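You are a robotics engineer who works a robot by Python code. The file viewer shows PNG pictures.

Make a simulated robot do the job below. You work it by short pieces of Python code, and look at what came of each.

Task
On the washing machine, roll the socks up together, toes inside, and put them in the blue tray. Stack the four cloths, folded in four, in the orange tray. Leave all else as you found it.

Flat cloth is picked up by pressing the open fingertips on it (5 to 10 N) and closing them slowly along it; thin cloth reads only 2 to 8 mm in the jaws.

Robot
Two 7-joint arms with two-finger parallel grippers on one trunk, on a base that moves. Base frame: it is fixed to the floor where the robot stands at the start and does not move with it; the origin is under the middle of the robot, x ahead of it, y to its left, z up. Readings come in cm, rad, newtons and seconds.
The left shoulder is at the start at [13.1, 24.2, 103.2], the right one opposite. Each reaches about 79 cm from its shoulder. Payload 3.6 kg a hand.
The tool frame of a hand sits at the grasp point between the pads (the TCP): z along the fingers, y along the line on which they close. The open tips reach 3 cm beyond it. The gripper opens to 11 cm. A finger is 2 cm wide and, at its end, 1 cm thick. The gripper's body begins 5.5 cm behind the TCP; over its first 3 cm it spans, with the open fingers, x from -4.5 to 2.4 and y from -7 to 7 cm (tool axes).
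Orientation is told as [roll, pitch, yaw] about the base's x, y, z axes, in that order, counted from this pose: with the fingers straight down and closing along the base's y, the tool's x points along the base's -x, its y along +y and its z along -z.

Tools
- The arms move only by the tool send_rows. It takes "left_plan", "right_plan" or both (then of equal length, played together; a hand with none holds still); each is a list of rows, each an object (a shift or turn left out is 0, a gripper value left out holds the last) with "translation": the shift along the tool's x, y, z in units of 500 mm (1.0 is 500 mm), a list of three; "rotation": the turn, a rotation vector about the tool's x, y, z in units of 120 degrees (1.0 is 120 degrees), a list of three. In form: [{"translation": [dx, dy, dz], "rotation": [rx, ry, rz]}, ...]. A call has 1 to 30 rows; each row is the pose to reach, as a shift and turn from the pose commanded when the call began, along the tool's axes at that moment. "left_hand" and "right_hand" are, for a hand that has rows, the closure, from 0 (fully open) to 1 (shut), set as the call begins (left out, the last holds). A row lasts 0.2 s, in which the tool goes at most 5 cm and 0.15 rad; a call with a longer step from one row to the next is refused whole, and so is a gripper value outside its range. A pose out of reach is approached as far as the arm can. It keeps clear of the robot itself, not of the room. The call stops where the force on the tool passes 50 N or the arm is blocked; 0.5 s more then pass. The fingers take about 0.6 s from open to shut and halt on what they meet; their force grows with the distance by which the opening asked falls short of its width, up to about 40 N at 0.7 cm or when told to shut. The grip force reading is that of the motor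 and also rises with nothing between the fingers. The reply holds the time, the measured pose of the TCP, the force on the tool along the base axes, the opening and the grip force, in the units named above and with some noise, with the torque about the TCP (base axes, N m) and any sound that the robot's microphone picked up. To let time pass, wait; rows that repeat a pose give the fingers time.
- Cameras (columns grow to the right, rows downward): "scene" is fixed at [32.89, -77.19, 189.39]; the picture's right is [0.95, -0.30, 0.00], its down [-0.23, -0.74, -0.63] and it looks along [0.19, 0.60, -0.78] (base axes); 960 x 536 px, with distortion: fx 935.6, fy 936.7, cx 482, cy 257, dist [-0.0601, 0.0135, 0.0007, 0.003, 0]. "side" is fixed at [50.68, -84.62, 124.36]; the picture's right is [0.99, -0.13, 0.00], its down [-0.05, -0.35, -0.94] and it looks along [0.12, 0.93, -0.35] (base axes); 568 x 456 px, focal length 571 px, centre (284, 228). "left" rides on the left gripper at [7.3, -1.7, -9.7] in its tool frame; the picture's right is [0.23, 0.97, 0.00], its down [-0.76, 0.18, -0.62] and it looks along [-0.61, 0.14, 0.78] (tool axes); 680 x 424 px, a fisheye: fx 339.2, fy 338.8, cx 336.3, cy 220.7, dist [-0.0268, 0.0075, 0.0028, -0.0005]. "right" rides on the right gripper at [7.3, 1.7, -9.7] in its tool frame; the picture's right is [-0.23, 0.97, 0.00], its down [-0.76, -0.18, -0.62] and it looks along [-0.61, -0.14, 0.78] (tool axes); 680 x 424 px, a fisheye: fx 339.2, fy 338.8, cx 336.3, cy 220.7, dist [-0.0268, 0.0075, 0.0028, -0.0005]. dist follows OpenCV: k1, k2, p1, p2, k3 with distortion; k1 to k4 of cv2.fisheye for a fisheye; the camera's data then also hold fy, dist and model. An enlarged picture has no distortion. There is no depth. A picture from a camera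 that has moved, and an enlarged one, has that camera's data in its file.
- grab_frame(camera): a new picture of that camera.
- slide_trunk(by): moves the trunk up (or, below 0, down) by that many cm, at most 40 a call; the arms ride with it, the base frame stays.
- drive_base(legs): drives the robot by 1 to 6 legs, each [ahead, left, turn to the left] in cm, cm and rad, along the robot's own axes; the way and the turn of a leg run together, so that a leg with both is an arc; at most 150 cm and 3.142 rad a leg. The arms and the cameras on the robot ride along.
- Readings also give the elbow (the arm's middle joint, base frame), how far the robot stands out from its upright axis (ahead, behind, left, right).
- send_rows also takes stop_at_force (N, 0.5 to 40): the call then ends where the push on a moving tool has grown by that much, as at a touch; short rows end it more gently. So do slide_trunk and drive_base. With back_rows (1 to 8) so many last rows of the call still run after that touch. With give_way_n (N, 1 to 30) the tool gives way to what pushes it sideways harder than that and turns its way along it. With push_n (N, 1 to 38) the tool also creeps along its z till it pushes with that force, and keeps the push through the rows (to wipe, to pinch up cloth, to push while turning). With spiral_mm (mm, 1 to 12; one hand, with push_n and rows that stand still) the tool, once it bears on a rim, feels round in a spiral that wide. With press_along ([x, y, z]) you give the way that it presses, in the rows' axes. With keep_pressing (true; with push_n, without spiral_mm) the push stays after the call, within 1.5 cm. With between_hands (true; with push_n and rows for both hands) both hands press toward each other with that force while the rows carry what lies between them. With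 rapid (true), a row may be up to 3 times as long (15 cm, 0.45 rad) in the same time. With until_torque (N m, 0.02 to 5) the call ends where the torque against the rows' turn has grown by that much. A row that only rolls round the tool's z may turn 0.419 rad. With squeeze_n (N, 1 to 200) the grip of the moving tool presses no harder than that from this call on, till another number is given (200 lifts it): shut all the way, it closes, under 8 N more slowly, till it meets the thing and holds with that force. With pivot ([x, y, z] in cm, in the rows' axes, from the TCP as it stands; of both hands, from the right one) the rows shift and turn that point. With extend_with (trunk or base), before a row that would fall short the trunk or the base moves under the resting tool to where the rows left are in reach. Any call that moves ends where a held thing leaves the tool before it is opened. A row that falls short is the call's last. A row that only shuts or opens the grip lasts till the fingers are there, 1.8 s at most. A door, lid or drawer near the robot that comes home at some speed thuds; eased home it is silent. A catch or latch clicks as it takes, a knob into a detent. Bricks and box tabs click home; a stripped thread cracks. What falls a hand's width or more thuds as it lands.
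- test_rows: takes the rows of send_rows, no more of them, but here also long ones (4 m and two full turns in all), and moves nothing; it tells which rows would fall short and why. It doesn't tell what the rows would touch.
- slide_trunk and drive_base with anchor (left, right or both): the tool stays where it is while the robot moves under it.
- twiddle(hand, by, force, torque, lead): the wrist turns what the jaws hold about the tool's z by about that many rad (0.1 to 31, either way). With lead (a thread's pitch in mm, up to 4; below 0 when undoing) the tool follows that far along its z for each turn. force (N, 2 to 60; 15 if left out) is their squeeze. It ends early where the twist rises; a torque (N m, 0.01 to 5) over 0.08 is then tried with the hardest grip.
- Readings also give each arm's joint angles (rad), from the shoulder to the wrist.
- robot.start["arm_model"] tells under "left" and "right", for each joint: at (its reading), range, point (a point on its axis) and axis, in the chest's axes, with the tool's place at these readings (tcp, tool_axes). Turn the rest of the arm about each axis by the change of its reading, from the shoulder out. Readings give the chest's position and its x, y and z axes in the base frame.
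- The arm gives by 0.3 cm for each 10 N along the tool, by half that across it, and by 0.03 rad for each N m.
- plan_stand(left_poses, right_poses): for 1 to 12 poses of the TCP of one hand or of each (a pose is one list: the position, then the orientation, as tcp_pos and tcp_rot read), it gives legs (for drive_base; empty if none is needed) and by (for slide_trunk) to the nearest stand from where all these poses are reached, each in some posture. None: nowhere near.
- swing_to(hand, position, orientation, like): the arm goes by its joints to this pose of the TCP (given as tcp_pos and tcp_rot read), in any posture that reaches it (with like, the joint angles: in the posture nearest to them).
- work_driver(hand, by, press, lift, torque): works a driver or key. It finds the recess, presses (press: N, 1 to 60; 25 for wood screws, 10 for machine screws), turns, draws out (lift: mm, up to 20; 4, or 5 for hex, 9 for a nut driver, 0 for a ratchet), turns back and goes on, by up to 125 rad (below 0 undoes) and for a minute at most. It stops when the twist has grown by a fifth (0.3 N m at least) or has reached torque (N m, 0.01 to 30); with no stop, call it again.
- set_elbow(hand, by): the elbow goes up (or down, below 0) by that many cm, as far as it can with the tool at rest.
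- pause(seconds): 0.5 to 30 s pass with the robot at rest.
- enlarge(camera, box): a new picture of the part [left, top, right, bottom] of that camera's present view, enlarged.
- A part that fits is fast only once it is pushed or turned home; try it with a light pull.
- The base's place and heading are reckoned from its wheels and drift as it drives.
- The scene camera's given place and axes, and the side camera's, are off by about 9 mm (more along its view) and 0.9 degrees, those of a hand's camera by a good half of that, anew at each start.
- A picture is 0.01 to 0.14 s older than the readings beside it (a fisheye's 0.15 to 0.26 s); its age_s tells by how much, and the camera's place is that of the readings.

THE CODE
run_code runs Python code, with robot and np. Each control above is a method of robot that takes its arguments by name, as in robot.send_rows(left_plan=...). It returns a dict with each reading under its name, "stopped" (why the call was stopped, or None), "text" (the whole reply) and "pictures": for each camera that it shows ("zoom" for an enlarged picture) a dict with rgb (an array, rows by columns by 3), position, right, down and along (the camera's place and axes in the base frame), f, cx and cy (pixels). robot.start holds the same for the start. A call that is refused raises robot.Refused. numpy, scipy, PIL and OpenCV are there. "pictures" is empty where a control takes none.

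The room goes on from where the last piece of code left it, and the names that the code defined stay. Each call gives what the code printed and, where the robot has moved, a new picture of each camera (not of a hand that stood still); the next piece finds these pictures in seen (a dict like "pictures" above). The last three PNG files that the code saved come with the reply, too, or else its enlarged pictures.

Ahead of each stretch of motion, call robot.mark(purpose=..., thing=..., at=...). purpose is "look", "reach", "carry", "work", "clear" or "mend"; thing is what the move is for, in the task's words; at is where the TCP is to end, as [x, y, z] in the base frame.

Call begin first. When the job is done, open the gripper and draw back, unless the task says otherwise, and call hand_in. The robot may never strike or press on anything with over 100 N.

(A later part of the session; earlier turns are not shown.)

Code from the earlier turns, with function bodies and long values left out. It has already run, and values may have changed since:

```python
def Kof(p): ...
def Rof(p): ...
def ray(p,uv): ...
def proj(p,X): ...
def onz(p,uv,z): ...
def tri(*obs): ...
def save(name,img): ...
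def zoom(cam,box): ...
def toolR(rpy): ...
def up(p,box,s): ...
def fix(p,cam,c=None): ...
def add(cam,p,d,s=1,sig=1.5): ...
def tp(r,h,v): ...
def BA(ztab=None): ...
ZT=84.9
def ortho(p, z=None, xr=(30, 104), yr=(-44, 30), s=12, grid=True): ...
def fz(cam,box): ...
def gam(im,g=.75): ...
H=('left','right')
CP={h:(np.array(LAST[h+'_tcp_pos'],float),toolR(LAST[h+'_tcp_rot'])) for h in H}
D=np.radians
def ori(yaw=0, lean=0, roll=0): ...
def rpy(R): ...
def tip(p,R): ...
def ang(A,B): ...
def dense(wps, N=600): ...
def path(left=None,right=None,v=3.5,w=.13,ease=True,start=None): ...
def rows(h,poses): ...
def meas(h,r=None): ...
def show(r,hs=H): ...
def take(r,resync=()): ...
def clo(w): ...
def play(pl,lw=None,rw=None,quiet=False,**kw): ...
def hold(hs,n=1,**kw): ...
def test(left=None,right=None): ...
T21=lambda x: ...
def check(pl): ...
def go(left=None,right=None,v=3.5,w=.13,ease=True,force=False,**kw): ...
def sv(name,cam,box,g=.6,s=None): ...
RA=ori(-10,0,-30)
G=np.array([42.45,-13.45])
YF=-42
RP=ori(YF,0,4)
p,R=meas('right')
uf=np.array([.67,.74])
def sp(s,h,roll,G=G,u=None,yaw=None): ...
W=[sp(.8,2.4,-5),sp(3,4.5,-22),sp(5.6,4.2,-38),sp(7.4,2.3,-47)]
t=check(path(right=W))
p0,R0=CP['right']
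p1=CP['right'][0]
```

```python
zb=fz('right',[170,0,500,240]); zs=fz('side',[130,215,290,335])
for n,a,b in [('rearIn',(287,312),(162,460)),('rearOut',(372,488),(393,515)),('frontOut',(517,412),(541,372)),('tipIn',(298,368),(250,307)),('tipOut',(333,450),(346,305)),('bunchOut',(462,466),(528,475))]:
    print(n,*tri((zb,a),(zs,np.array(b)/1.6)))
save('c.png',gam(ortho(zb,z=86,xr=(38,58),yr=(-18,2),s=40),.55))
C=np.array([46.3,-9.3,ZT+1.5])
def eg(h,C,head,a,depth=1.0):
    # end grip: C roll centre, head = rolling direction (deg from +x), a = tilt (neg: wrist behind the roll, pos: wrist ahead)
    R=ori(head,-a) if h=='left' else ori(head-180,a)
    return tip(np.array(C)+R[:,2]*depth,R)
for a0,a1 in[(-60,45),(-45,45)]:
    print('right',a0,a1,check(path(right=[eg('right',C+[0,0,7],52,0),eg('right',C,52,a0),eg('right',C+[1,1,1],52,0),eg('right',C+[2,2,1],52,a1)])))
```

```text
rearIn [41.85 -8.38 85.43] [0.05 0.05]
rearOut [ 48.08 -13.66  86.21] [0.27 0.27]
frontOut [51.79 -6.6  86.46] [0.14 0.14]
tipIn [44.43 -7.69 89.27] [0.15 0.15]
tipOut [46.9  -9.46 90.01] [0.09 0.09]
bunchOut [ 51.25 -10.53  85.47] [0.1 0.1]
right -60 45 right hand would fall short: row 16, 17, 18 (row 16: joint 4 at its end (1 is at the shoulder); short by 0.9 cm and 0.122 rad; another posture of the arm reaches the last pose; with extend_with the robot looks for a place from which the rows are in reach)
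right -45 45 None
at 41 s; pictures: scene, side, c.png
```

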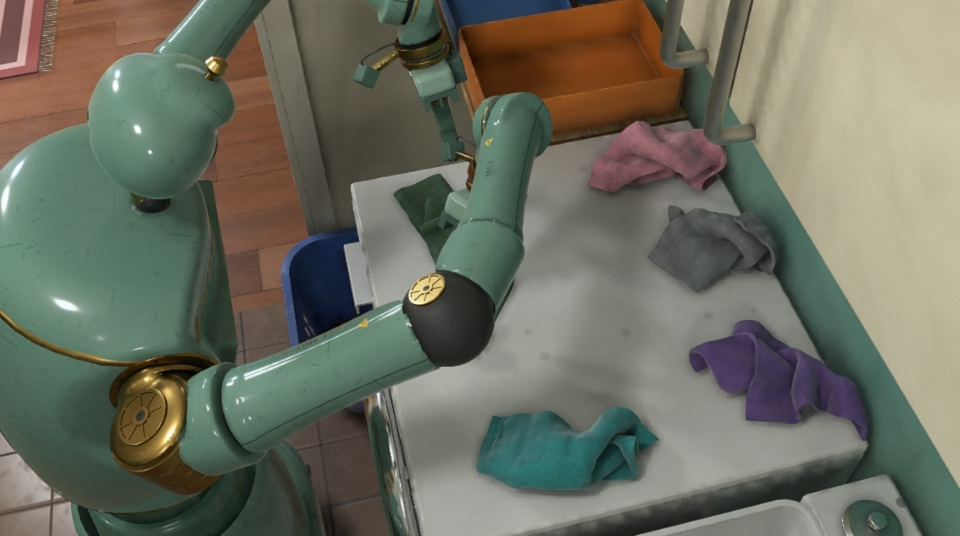

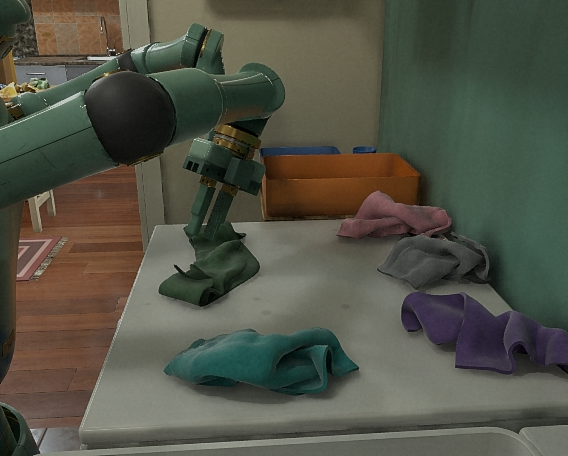

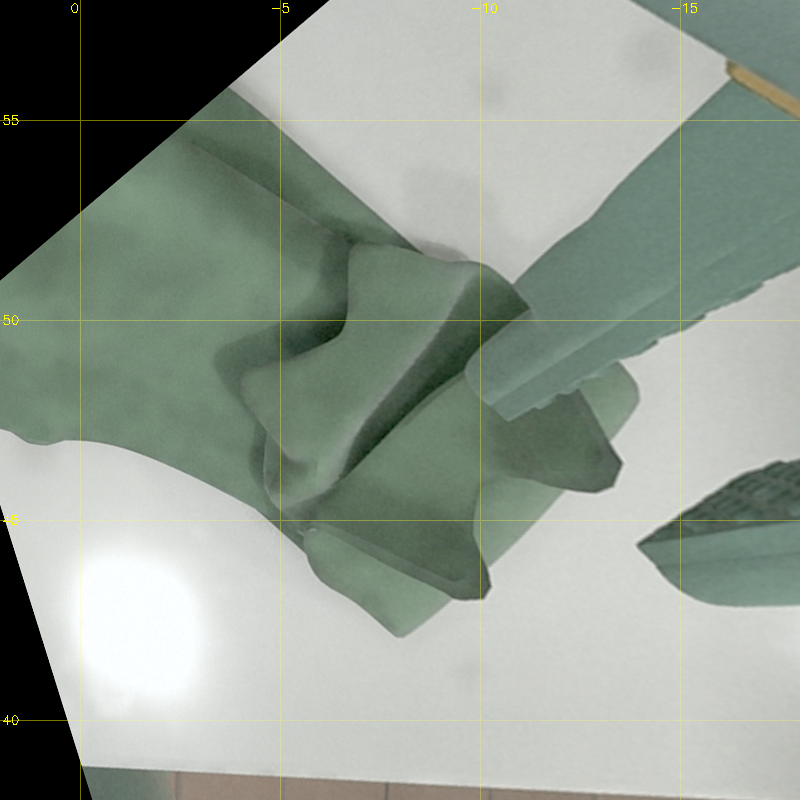

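```python
C=np.array([46.65,-9.4,86.7]); HD=47
def hv(head): return np.array([np.cos(D(head)),np.sin(D(head)),0])
for a0 in(-56,-53,-50,-47):
    W=[eg('right',C+[0,0,7],HD+25,-5),eg('right',C+[-1,-1,3.5],HD,a0+10,.9),eg('right',C,HD,a0,.9)]
    t=check(path(right=W+[eg('right',C+[1,1,1],HD,0,.9),eg('right',C+hv(HD)*3.8+[0,0,1.8],HD,55,.9)])); print(a0,t)
    if t is None: break
if t is None:
    robot.mark(purpose='reach',thing='sock roll',at=W[-1][0].tolist())
    r=go(right=W,rw=10.8,v=4,w=.148)
    r=hold(['right'],2,rw=6.4,squeeze_n=200)
    sv('a.png','side',[130,215,290,335],.55); sv('b.png','right',[170,20,520,270],.55)
```

```text
-56 right hand would fall short: row 14, 15, 16 (row 14: joint 4 at its end (1 is at the shoulder); short by 1.2 cm and 0.122 rad; another posture of the arm reaches the last pose; with extend_with the robot looks for a place from which the rows are in reach)
-53 right hand would fall short: row 15 (row 15: joint 4 at its end (1 is at the shoulder); short by 2.0 cm and 0.122 rad; another posture of the arm reaches the last pose; with extend_with the robot looks for a place from which the rows are in reach)
-50 right hand would fall short: row 15 (row 15: joint 4 at its end (1 is at the shoulder); short by 1.3 cm and 0.087 rad; another posture of the arm reaches the last pose; with extend_with the robot looks for a place from which the rows are in reach)
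-47 right hand would fall short: row 15 (row 15: joint 4 at its end (1 is at the shoulder); short by 2.0 cm and 0.087 rad; another posture of the arm reaches the last pose; with extend_with the robot looks for a place from which the rows are in reach)
at 41 s; pictures: scene, side
```

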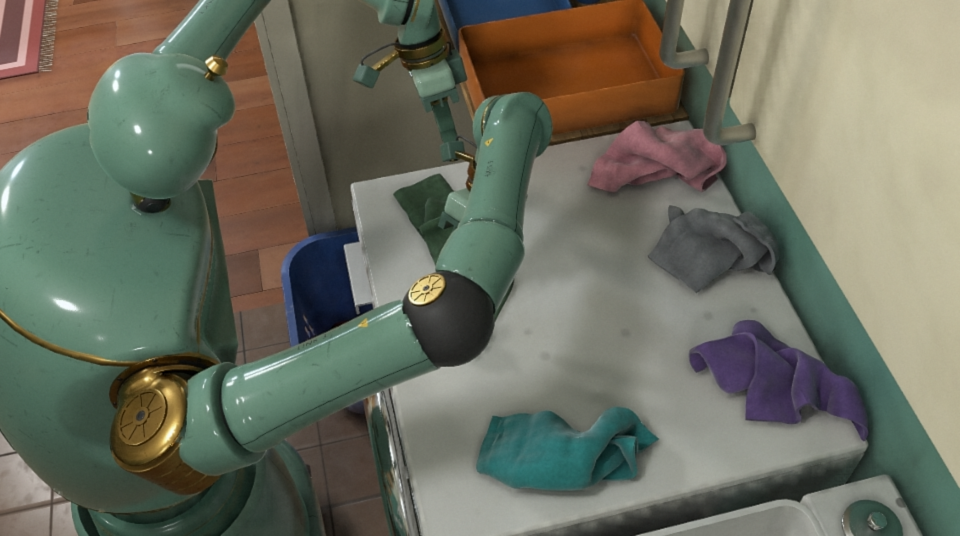

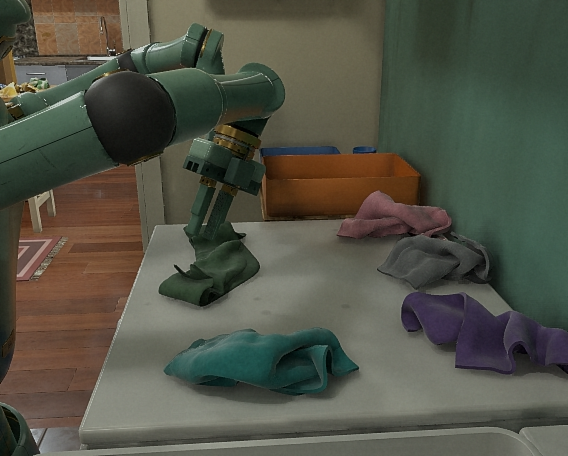

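```python
ok=None
for a0,a1 in[(-44,55),(-44,50),(-41,55),(-41,50),(-41,45)]:
    W=[eg('right',C+[0,0,7],HD+25,-5),eg('right',C+[-.7,-.7,3.5],HD,a0+10,.9),eg('right',C,HD,a0,.9)]
    t=check(path(right=W+[eg('right',C+[1,1,1],HD,0,.9),eg('right',C+hv(HD)*3.8+[0,0,1.8],HD,a1,.9)])); print(a0,a1,t)
    if t is None: ok=(a0,a1); break
if ok:
    robot.mark(purpose='reach',thing='sock roll',at=W[-1][0].tolist())
    r=go(right=W,rw=10.8,v=4,w=.148)
    r=hold(['right'],2,rw=6.4,squeeze_n=200)
    sv('a.png','side',[130,215,290,335],.55); sv('b.png','right',[170,20,520,270],.55)
```

```text
-44 55 right hand would fall short: row 15 (row 15: joint 4 at its end (1 is at the shoulder); short by 0.9 cm and 0.035 rad; another posture of the arm reaches the last pose; with extend_with the robot looks for a place from which the rows are in reach)
-44 50 None
Traceback (most recent call last):
  File "code27", line 9, in <module>
    r=go(right=W,rw=10.8,v=4,w=.148)
  File "code15", line 8, in go
    if t and not force: raise RuntimeError(t)
                        ^^^^^^^^^^^^^^^^^^^^^
RuntimeError: right hand would fall short: row 14 (row 14: joint 4 at its end (1 is at the shoulder); short by 0.8 cm and 0.035 rad; the last pose is in reach with the trunk moved by 5.0 cm; with extend_with the robot looks for a place from which the rows are in reach)
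at 41 s; pictures: scene, side
```

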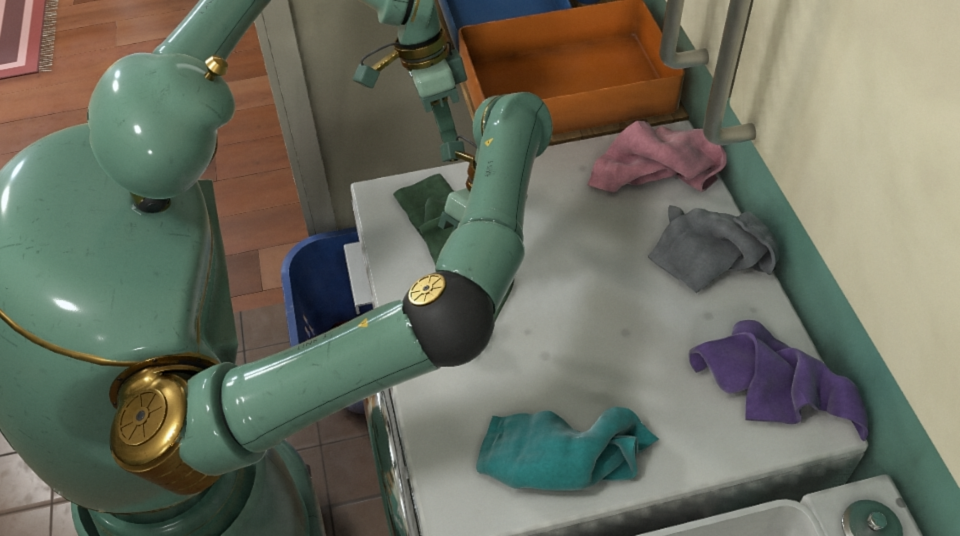

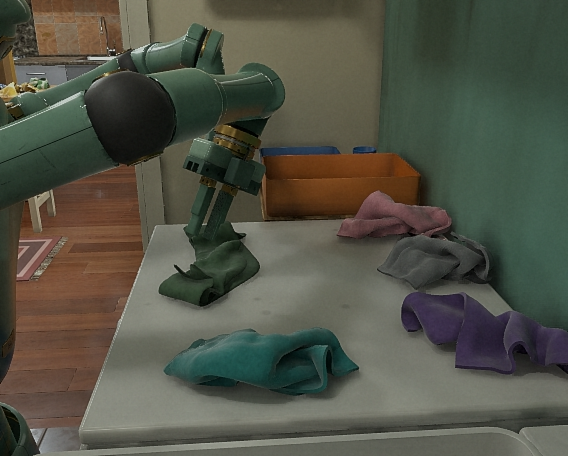

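```python
robot.mark(purpose='reach',thing='sock roll',at=eg('right',C,HD,-55,.9)[0].tolist())
r=robot.slide_trunk(by=10); take(r,resync=H); show(r); print(r['chest position'],r['chest axes'])
ok=None
for a0,a1 in[(-65,55),(-60,55),(-55,55),(-50,55)]:
    W=[eg('right',C+[0,0,8],HD+20,-10),eg('right',C+[-.7,-.7,3.5],HD,a0+10,.9),eg('right',C,HD,a0,.9)]
    t=check(path(right=W,v=4,w=.148)) or check(path(right=W+[eg('right',C+[1,1,1],HD,0,.9),eg('right',C+hv(HD)*3.8+[0,0,1.8],HD,a1,.9)])); print(a0,a1,t)
    if t is None: ok=(a0,a1); break
if ok:
    r=go(right=W,rw=10.8,v=4,w=.148)
    r=hold(['right'],2,rw=6.4,squeeze_n=200)
    sv('a.png','side',[130,215,290,335],.55); sv('b.png','right',[170,20,520,270],.55)
```

```text
left [ 52.7   14.89 109.65] rpy [-15.  -8.  -0.] F [-0.3, 0.1, 0.2] w 0.78 g 0.1
  right [ 49.76  -6.06 105.85] rpy [-28.  -0. -57.] F [-0.1, 0.4, -0.5] w 2.01 g 0.0
[7.12, 0.02, 113.81] [[0.9806, 0.0, -0.1958], [0.0, 1.0, -0.0002], [0.1958, 0.0002, 0.9806]]
-65 55 right hand would fall short: row 30 (row 30: joint 2, 3, 6 at its end (1 is at the shoulder); short by 0.4 cm and 0.087 rad; the last pose is in reach with the trunk moved by -15.0 cm; with extend_with the robot looks for a place from which the rows are in reach)
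-60 55 right hand would fall short: row 30 (row 30: joint 2, 3, 6 at its end (1 is at the shoulder); short by 0.4 cm and 0.087 rad; the last pose is in reach with the trunk moved by -15.0 cm; with extend_with the robot looks for a place from which the rows are in reach)
-55 55 right hand would fall short: row 30 (row 30: joint 2, 3, 6 at its end (1 is at the shoulder); short by 0.4 cm and 0.087 rad; the last pose is in reach with the trunk moved by -15.0 cm; with extend_with the robot looks for a place from which the rows are in reach)
-50 55 right hand would fall short: row 30 (row 30: joint 2, 3, 6 at its end (1 is at the shoulder); short by 0.4 cm and 0.087 rad; the last pose is in reach with the trunk moved by -15.0 cm; with extend_with the robot looks for a place from which the rows are in reach)
at 43 s; pictures: scene, right, left, side
```

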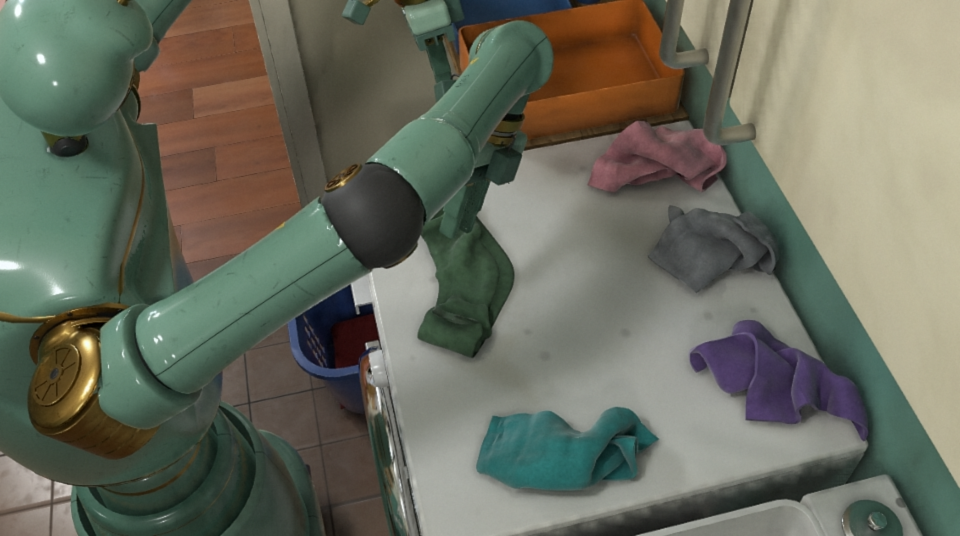

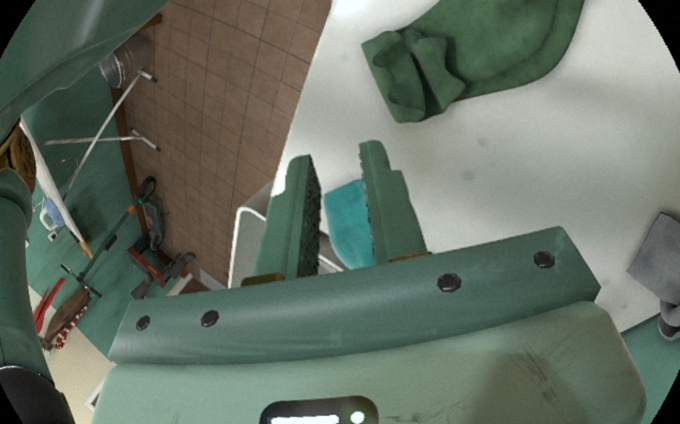

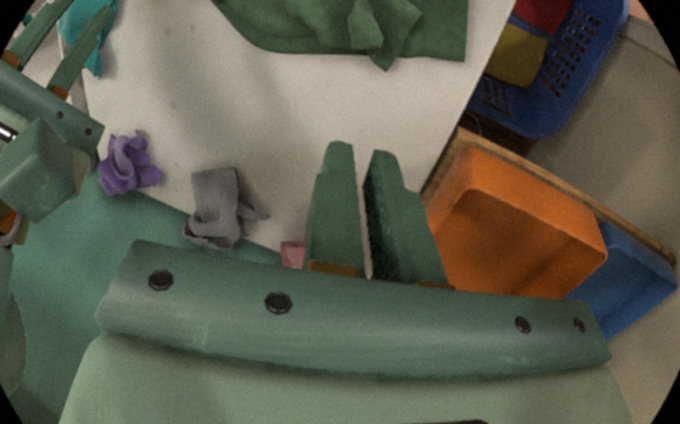

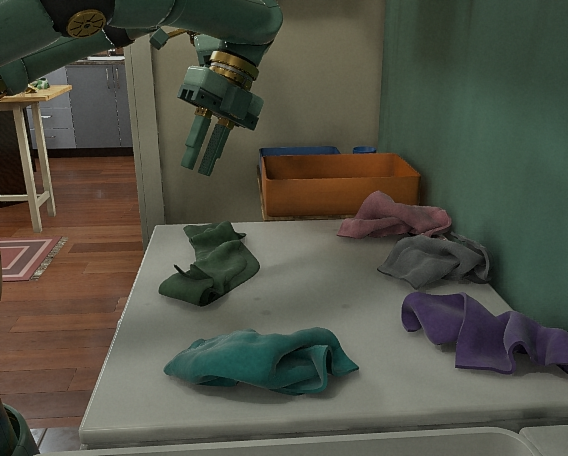

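```python
a0=-62
W=[eg('right',C+[0,0,8],HD+20,-10),eg('right',C+[-.7,-.7,3.5],HD,a0+10,.9),eg('right',C,HD,a0,.9)]
r=go(right=W,rw=10.8,v=4,w=.148)
r=hold(['right'],2,rw=6.5,squeeze_n=200)
sv('a.png','side',[130,215,290,335],.55); sv('b.png','right',[170,20,520,270],.55)
```

```text
t 47.1 rows 16 wall 5
  right [ 45.26 -10.91  87.78] rpy [   1.   62. -133.] F [0.7, -0.2, 1.4] w 10.85 g 0.0
t 48.0 rows 2 wall 6
  right [ 45.3  -10.85  87.83] rpy [   1.   62. -133.] F [0.6, 0.1, 1.6] w 6.35 g 0.5
at 48 s; pictures: scene, right, side, a.png, b.png
```

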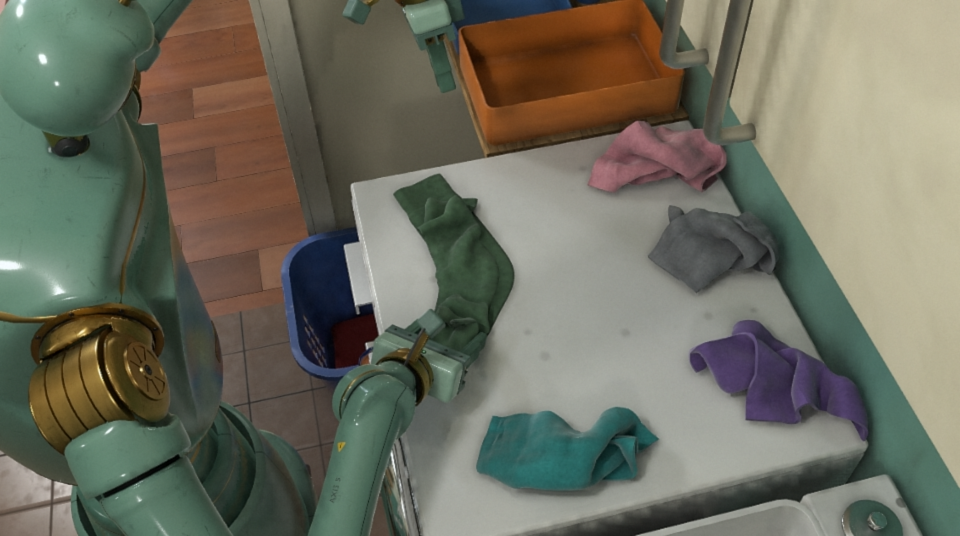

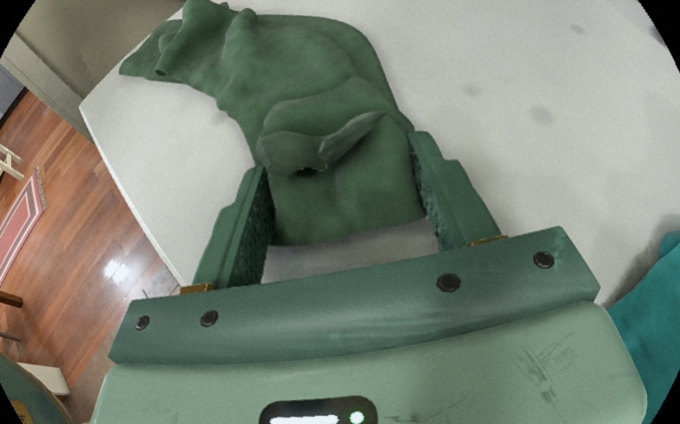

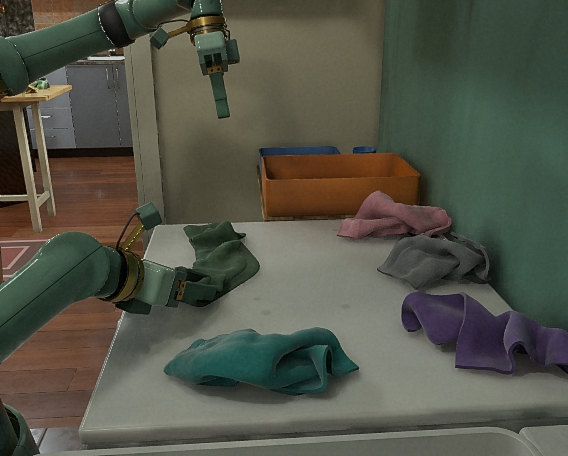

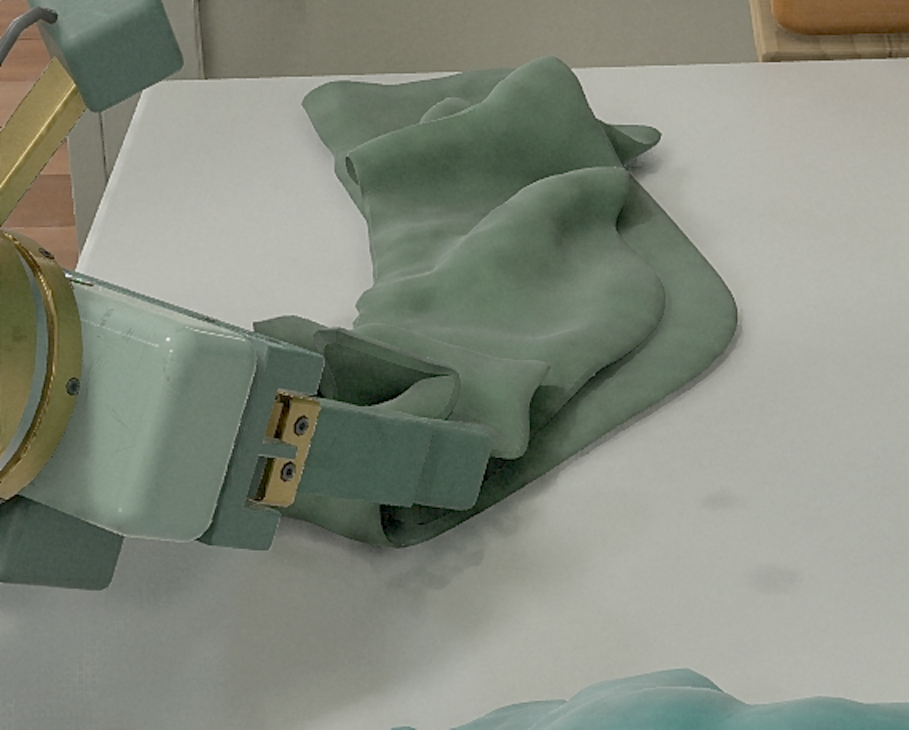

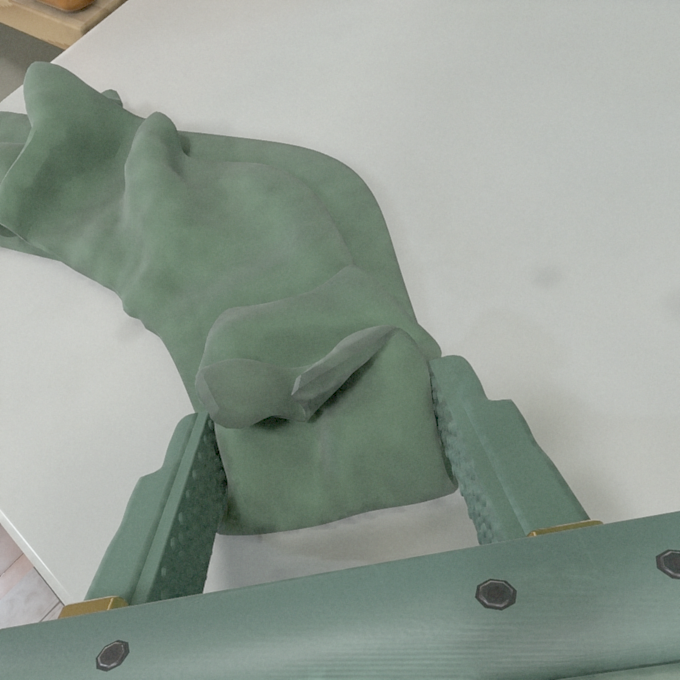

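```python
def stroke(C,h0,h1,a0,a1,adv,lift,depth=.9,n=6,side=0):
    W=[];c=np.array(C,float)
    for k in range(1,n+1):
        f=k/n; hd=h0+(h1-h0)*f; hm=h0+(h1-h0)*(k-.5)/n
        c=c+hv(hm)*adv/n+hv(hm+90)*side/n
        W.append(eg('right',c+[0,0,lift*np.sin(min(1,f*1.5)*np.pi/2)],hd,a0+(a1-a0)*f,depth))
    return W,c+[0,0,lift]
for a1 in(52,49,46,43):
    W,C1=stroke(C,HD,HD+3,a0,a1,3.8,1.5); t=check(path(right=W,w=.12))
    if t is None: break
print(a1,t)
robot.mark(purpose='work',thing='roll the socks, toes inside',at=W[-1][0].tolist())
r=go(right=W,w=.12,rw=5.7)
sv('a.png','side',[130,215,290,335],.55); sv('b.png','right',[150,0,520,270],.55)
```

```text
52 None
t 52.0 rows 18 wall 28
  right [50.02 -5.42 89.69] rpy [   0.  -50. -131.] F [-0.1, 0.7, -0.6] w 5.67 g 0.0
at 52 s; pictures: scene, right, side, a.png, b.png
```

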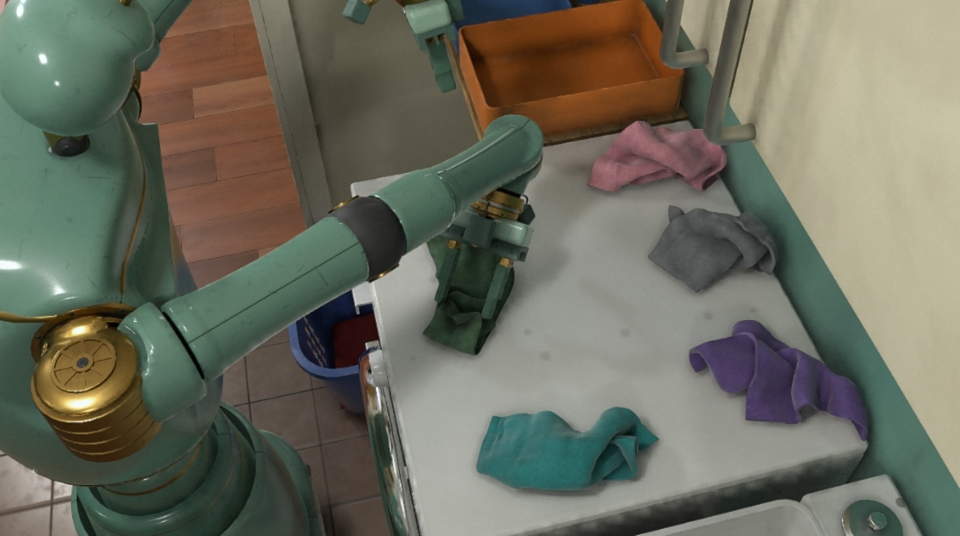

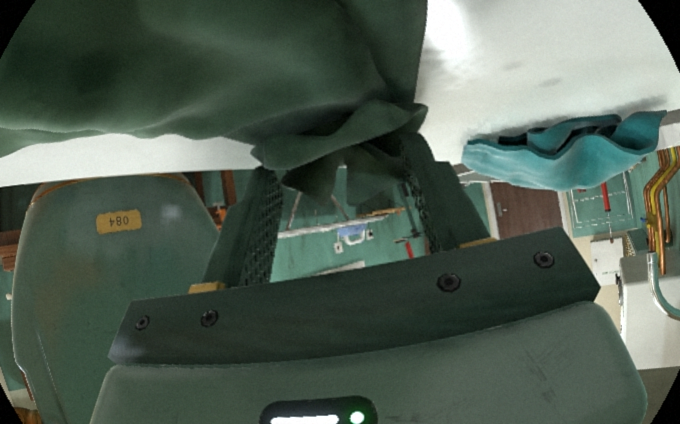

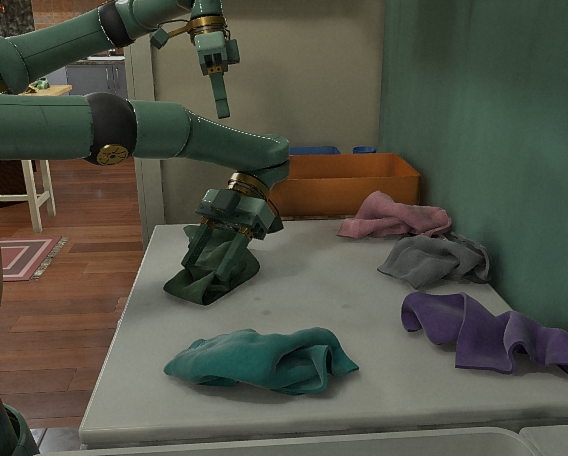

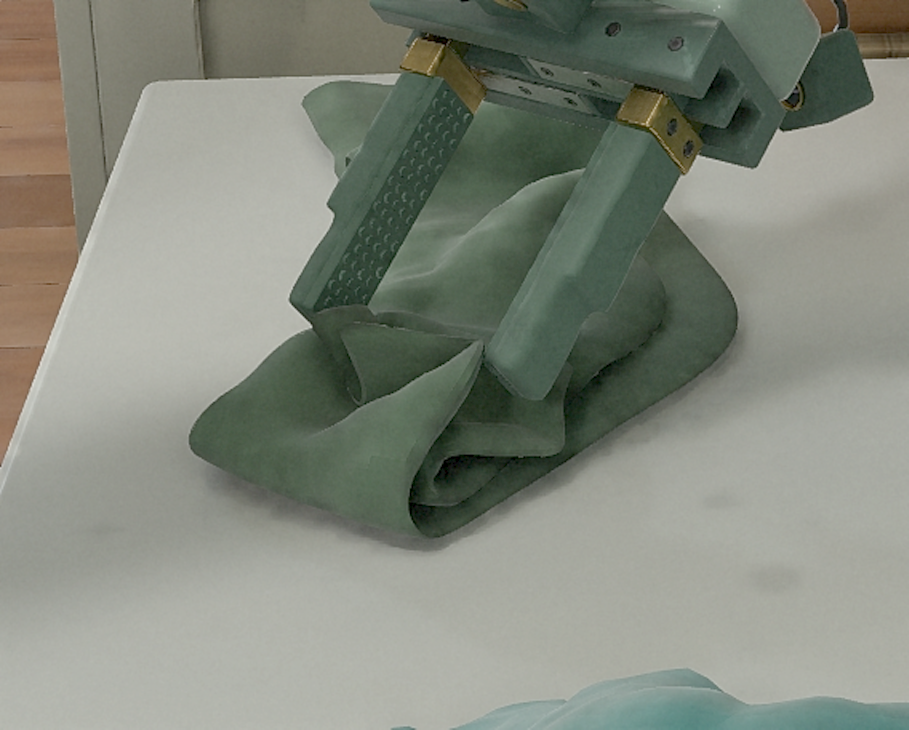

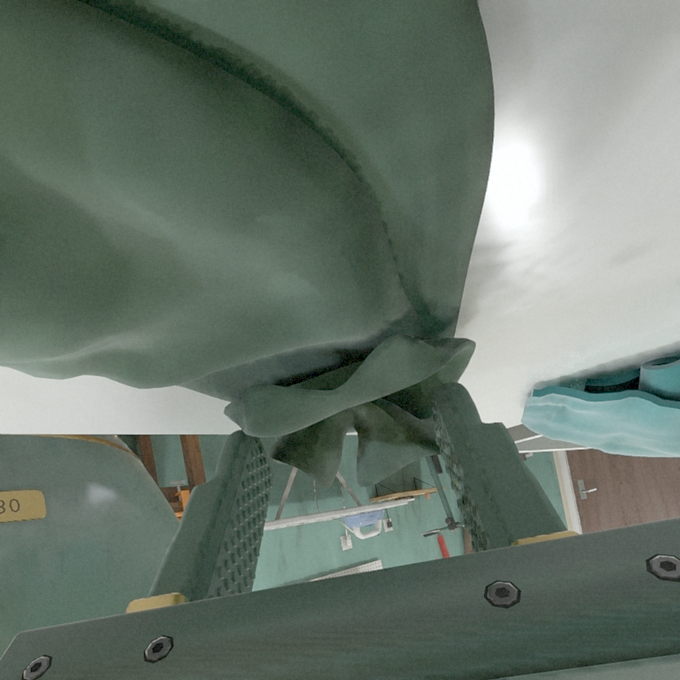

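```python
p0,R0=CP['right']
robot.mark(purpose='reach',thing='sock roll',at=[46,-10,94])
r=go(right=[(p0-R0[:,2]*2+[0,0,1],R0),tip([48.5,-7.5,92.5],ori(-100,15,-15)),tip([45.9,-10.1,91.5],ori(-42,0,0))],rw=7,v=3.5,w=.148)
zs=sv('a.png','side',[130,215,290,335],.55); zb=sv('b.png','right',[170,0,520,250],.55)
save('c.png',gam(ortho(zb,z=86,xr=(38,58),yr=(-18,4),s=36),.55))
```

```text
Traceback (most recent call last):
  File "code31", line 4, in <module>
    r=go(right=[(p0-R0[:,2]*2+[0,0,1],R0),tip([48.5,-7.5,92.5],ori(-100,15,-15)),tip([45.9,-10.1,91.5],ori(-42,0,0))],rw=7,v=3.5,w=.148)
  File "code15", line 8, in go
    if t and not force: raise RuntimeError(t)
                        ^^^^^^^^^^^^^^^^^^^^^
RuntimeError: right hand would fall short: row 1 (row 1: joint 2, 3, 6 at its end (1 is at the shoulder); short by 1.9 cm and 0.0 rad; another posture of the arm reaches the last pose; with extend_with the robot looks for a place from which the rows are in reach)
at 52 s; pictures: scene, side
```

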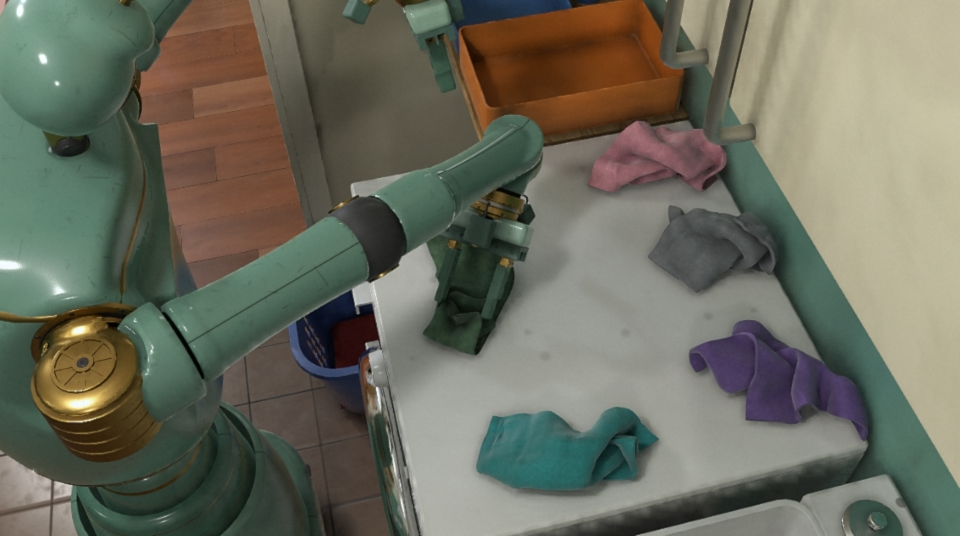

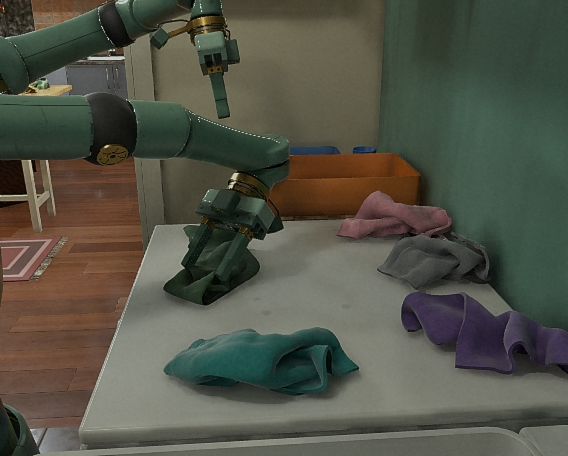

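```python
r=go(right=[tip([49.4,-6.1,90.0],ori(-130,38,0)),tip([48.5,-7.5,92.8],ori(-100,15,-10)),tip([45.9,-10.1,91.5],ori(-42,0,0))],rw=7,v=3.5,w=.148)
zs=sv('a.png','side',[130,215,290,335],.55); zb=sv('b.png','right',[170,0,520,250],.55)
save('c.png',gam(ortho(zb,z=86,xr=(38,58),yr=(-18,4),s=36),.55))
```

```text
t 55.7 rows 15 wall 11
  right [ 45.57 -10.38  94.52] rpy [  1.  -0. -42.] F [0.4, 0.2, 0.3] w 6.97 g 0.1
at 56 s; pictures: scene, right, side, a.png, b.png, c.png
```

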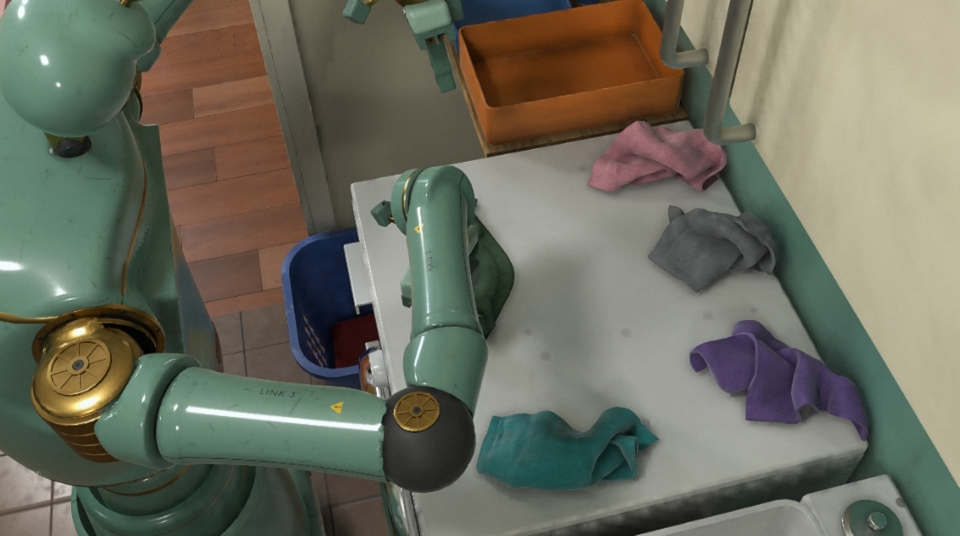

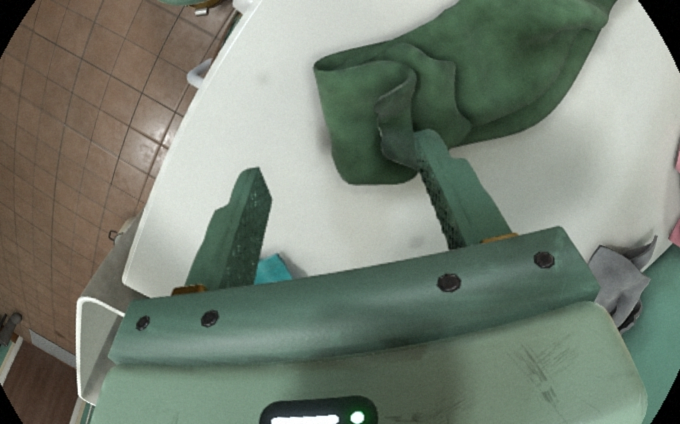

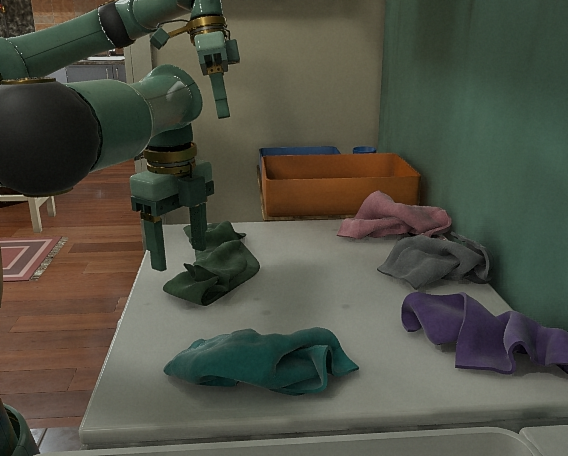

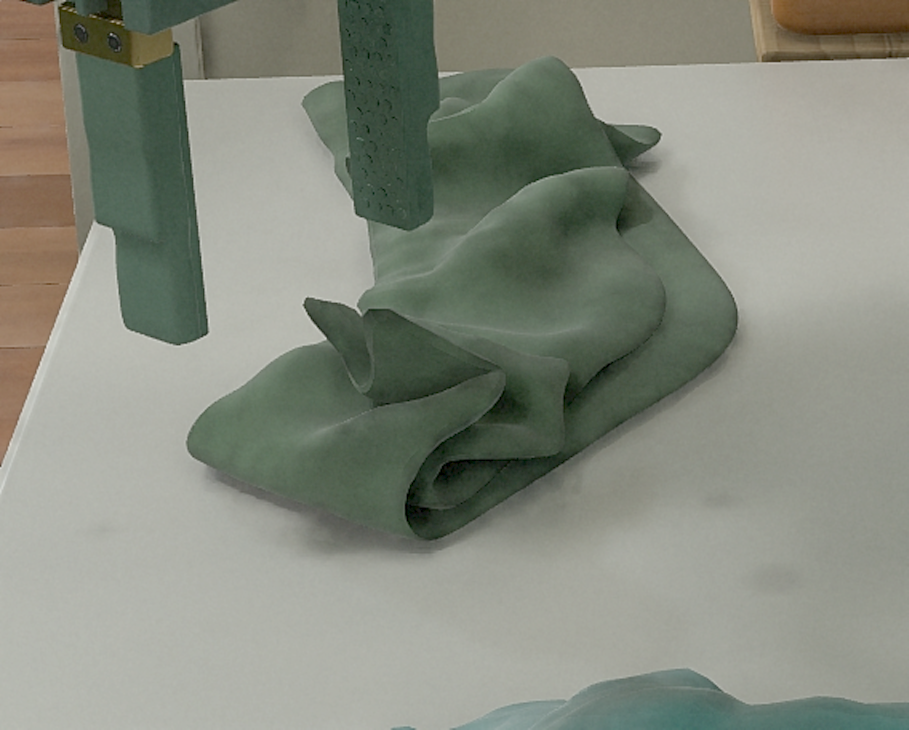

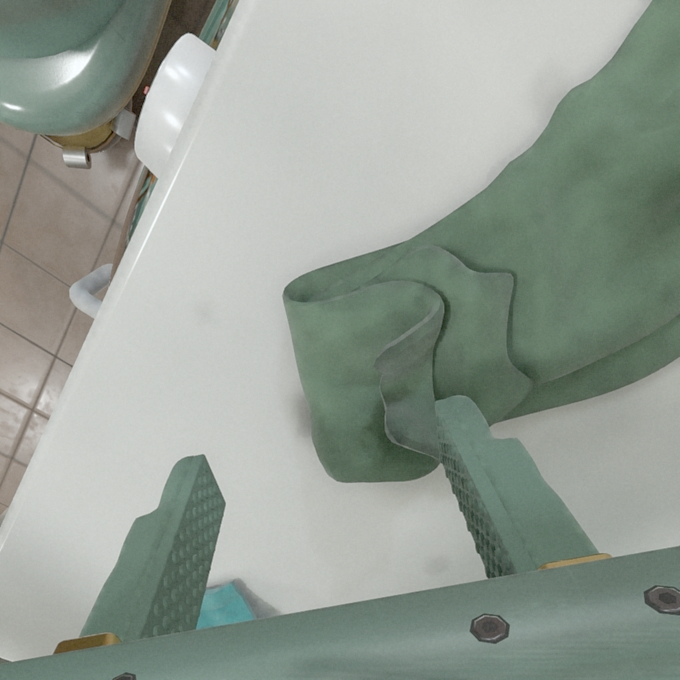

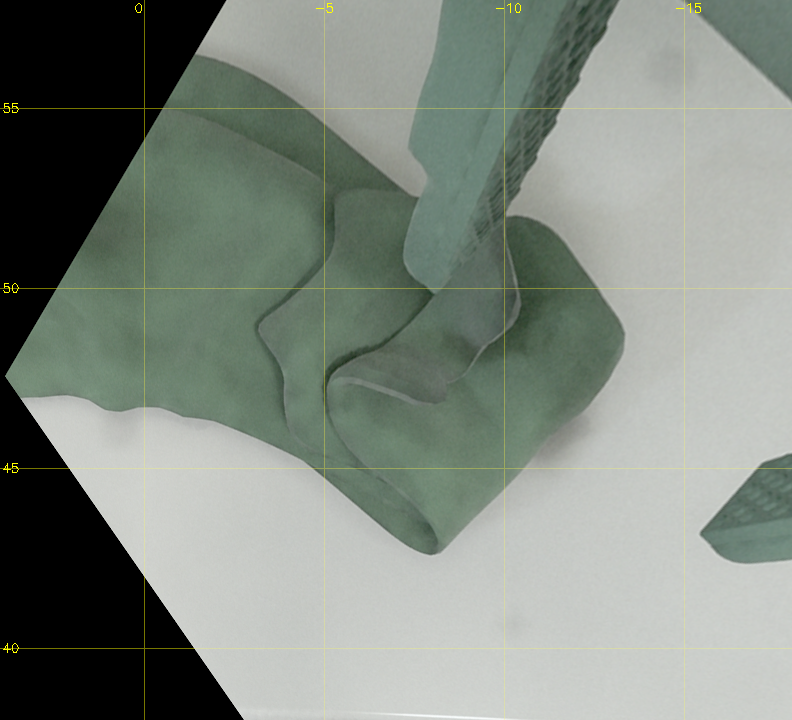

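```python
S0=np.array([45.75,-10.6]); uf=hv(48)[:2]; YF=-42
def sp(s,h,roll,yaw=None,side=0): return tip([*(S0+uf*s+side*np.array([-uf[1],uf[0]])),ZT+h],ori(YF if yaw is None else yaw,0,roll))
robot.mark(purpose='reach',thing='back of the sock roll',at=sp(0,.85,8)[0].tolist())
r=go(right=[sp(-2.2,4.6,6),sp(-2.0,3.0,8),sp(-.2,2.4,8),sp(0.1,.85,8)],rw=6,v=1.8)
r=hold(['right'],5,rw=0,squeeze_n=12)
zs=sv('a.png','side',[130,215,290,335],.55); zb=sv('b.png','right',[170,0,520,250],.55)
```

```text
t 57.6 rows 7 wall 8
  right [ 45.34 -10.99  88.71] rpy [ 10.  -0. -42.] F [-0.2, -0.3, 0.7] w 5.95 g 0.0
t 62.6 rows 5 wall 47
  right [ 45.37 -10.98  88.78] rpy [  9.  -0. -42.] F [-0.2, -0.4, 0.9] w 0.37 g 13.5
at 63 s; pictures: scene, right, side, a.png, b.png
```

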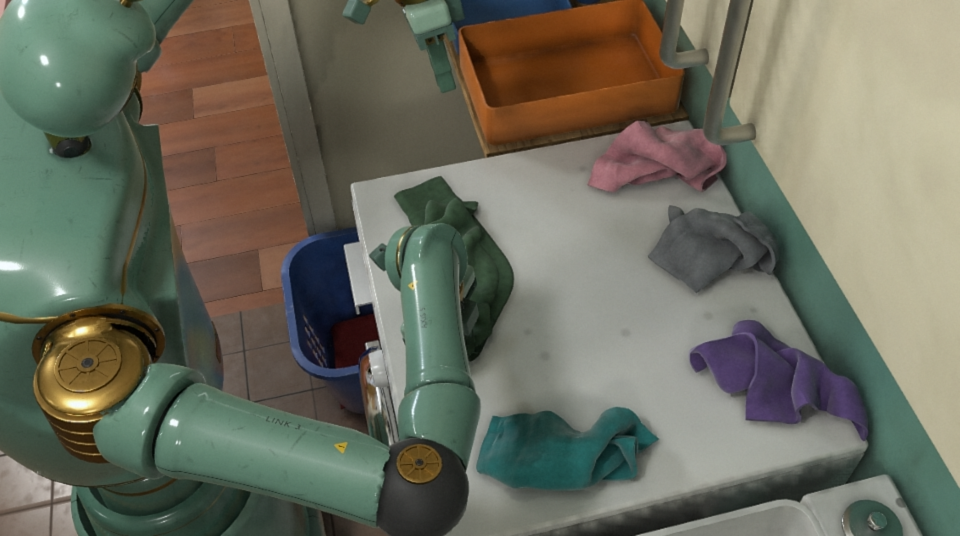

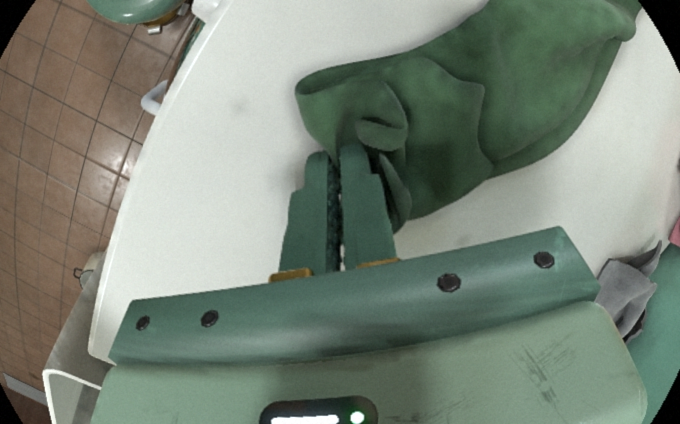

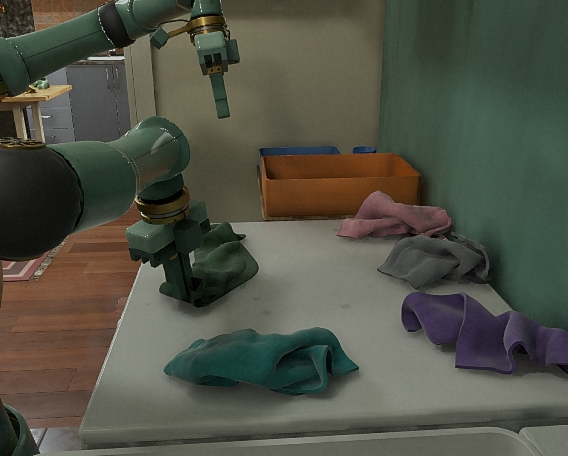

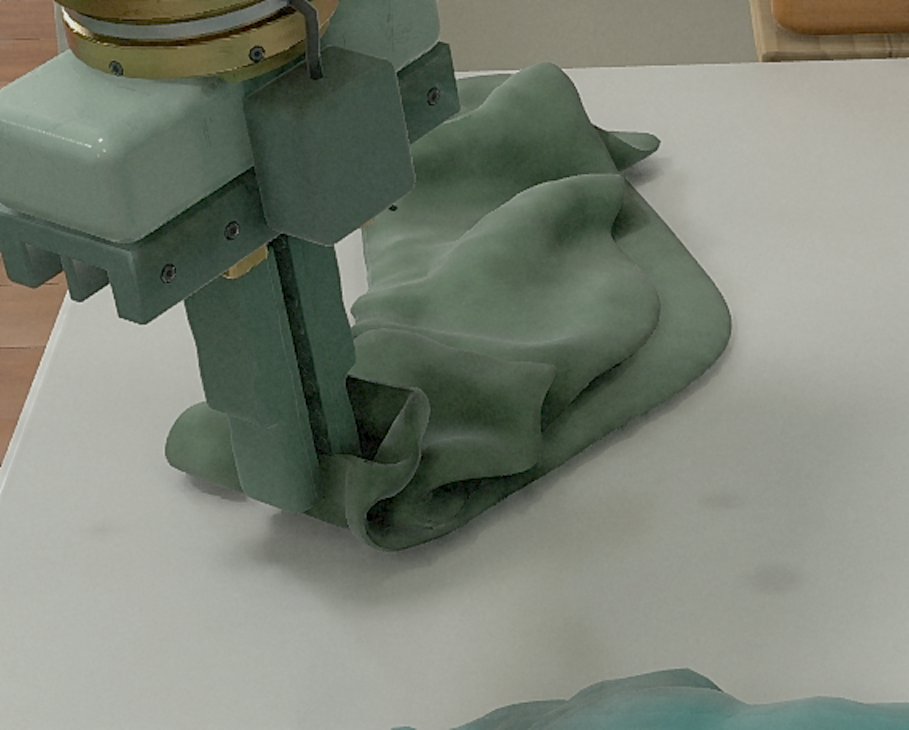

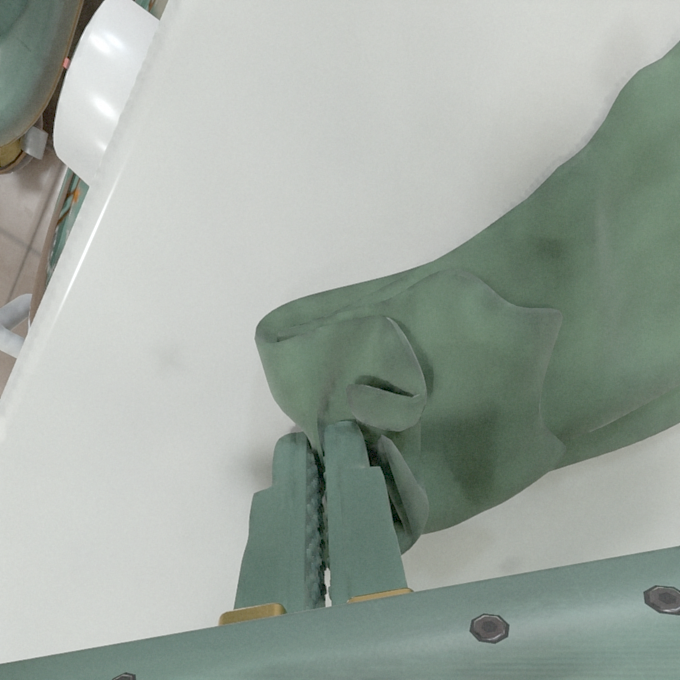

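```python
robot.mark(purpose='mend',thing='take both socks at the back of the roll',at=sp(0,.5,2)[0].tolist())
r=go(right=[sp(0.2,1.2,6)],rw=8.4,v=.12,ease=False,squeeze_n=200)
r=go(right=[sp(0.4,.52,1)],v=.5,w=.05,ease=False)
zs=sv('a.png','side',[130,215,290,335],.55); zb=sv('b.png','right',[170,0,520,250],.55)
```

```text
t 63.9 rows 4 wall 10
  right [ 45.56 -10.86  89.1 ] rpy [  7.  -0. -42.] F [0.1, -0.3, 0.2] w 8.37 g 0.0
t 64.7 rows 2 wall 7
  right [ 45.8  -10.47  88.6 ] rpy [  3.  -0. -42.] F [-0.5, -0.4, 1.8] w 8.37 g 0.0
at 65 s; pictures: scene, right, side, a.png, b.png
```

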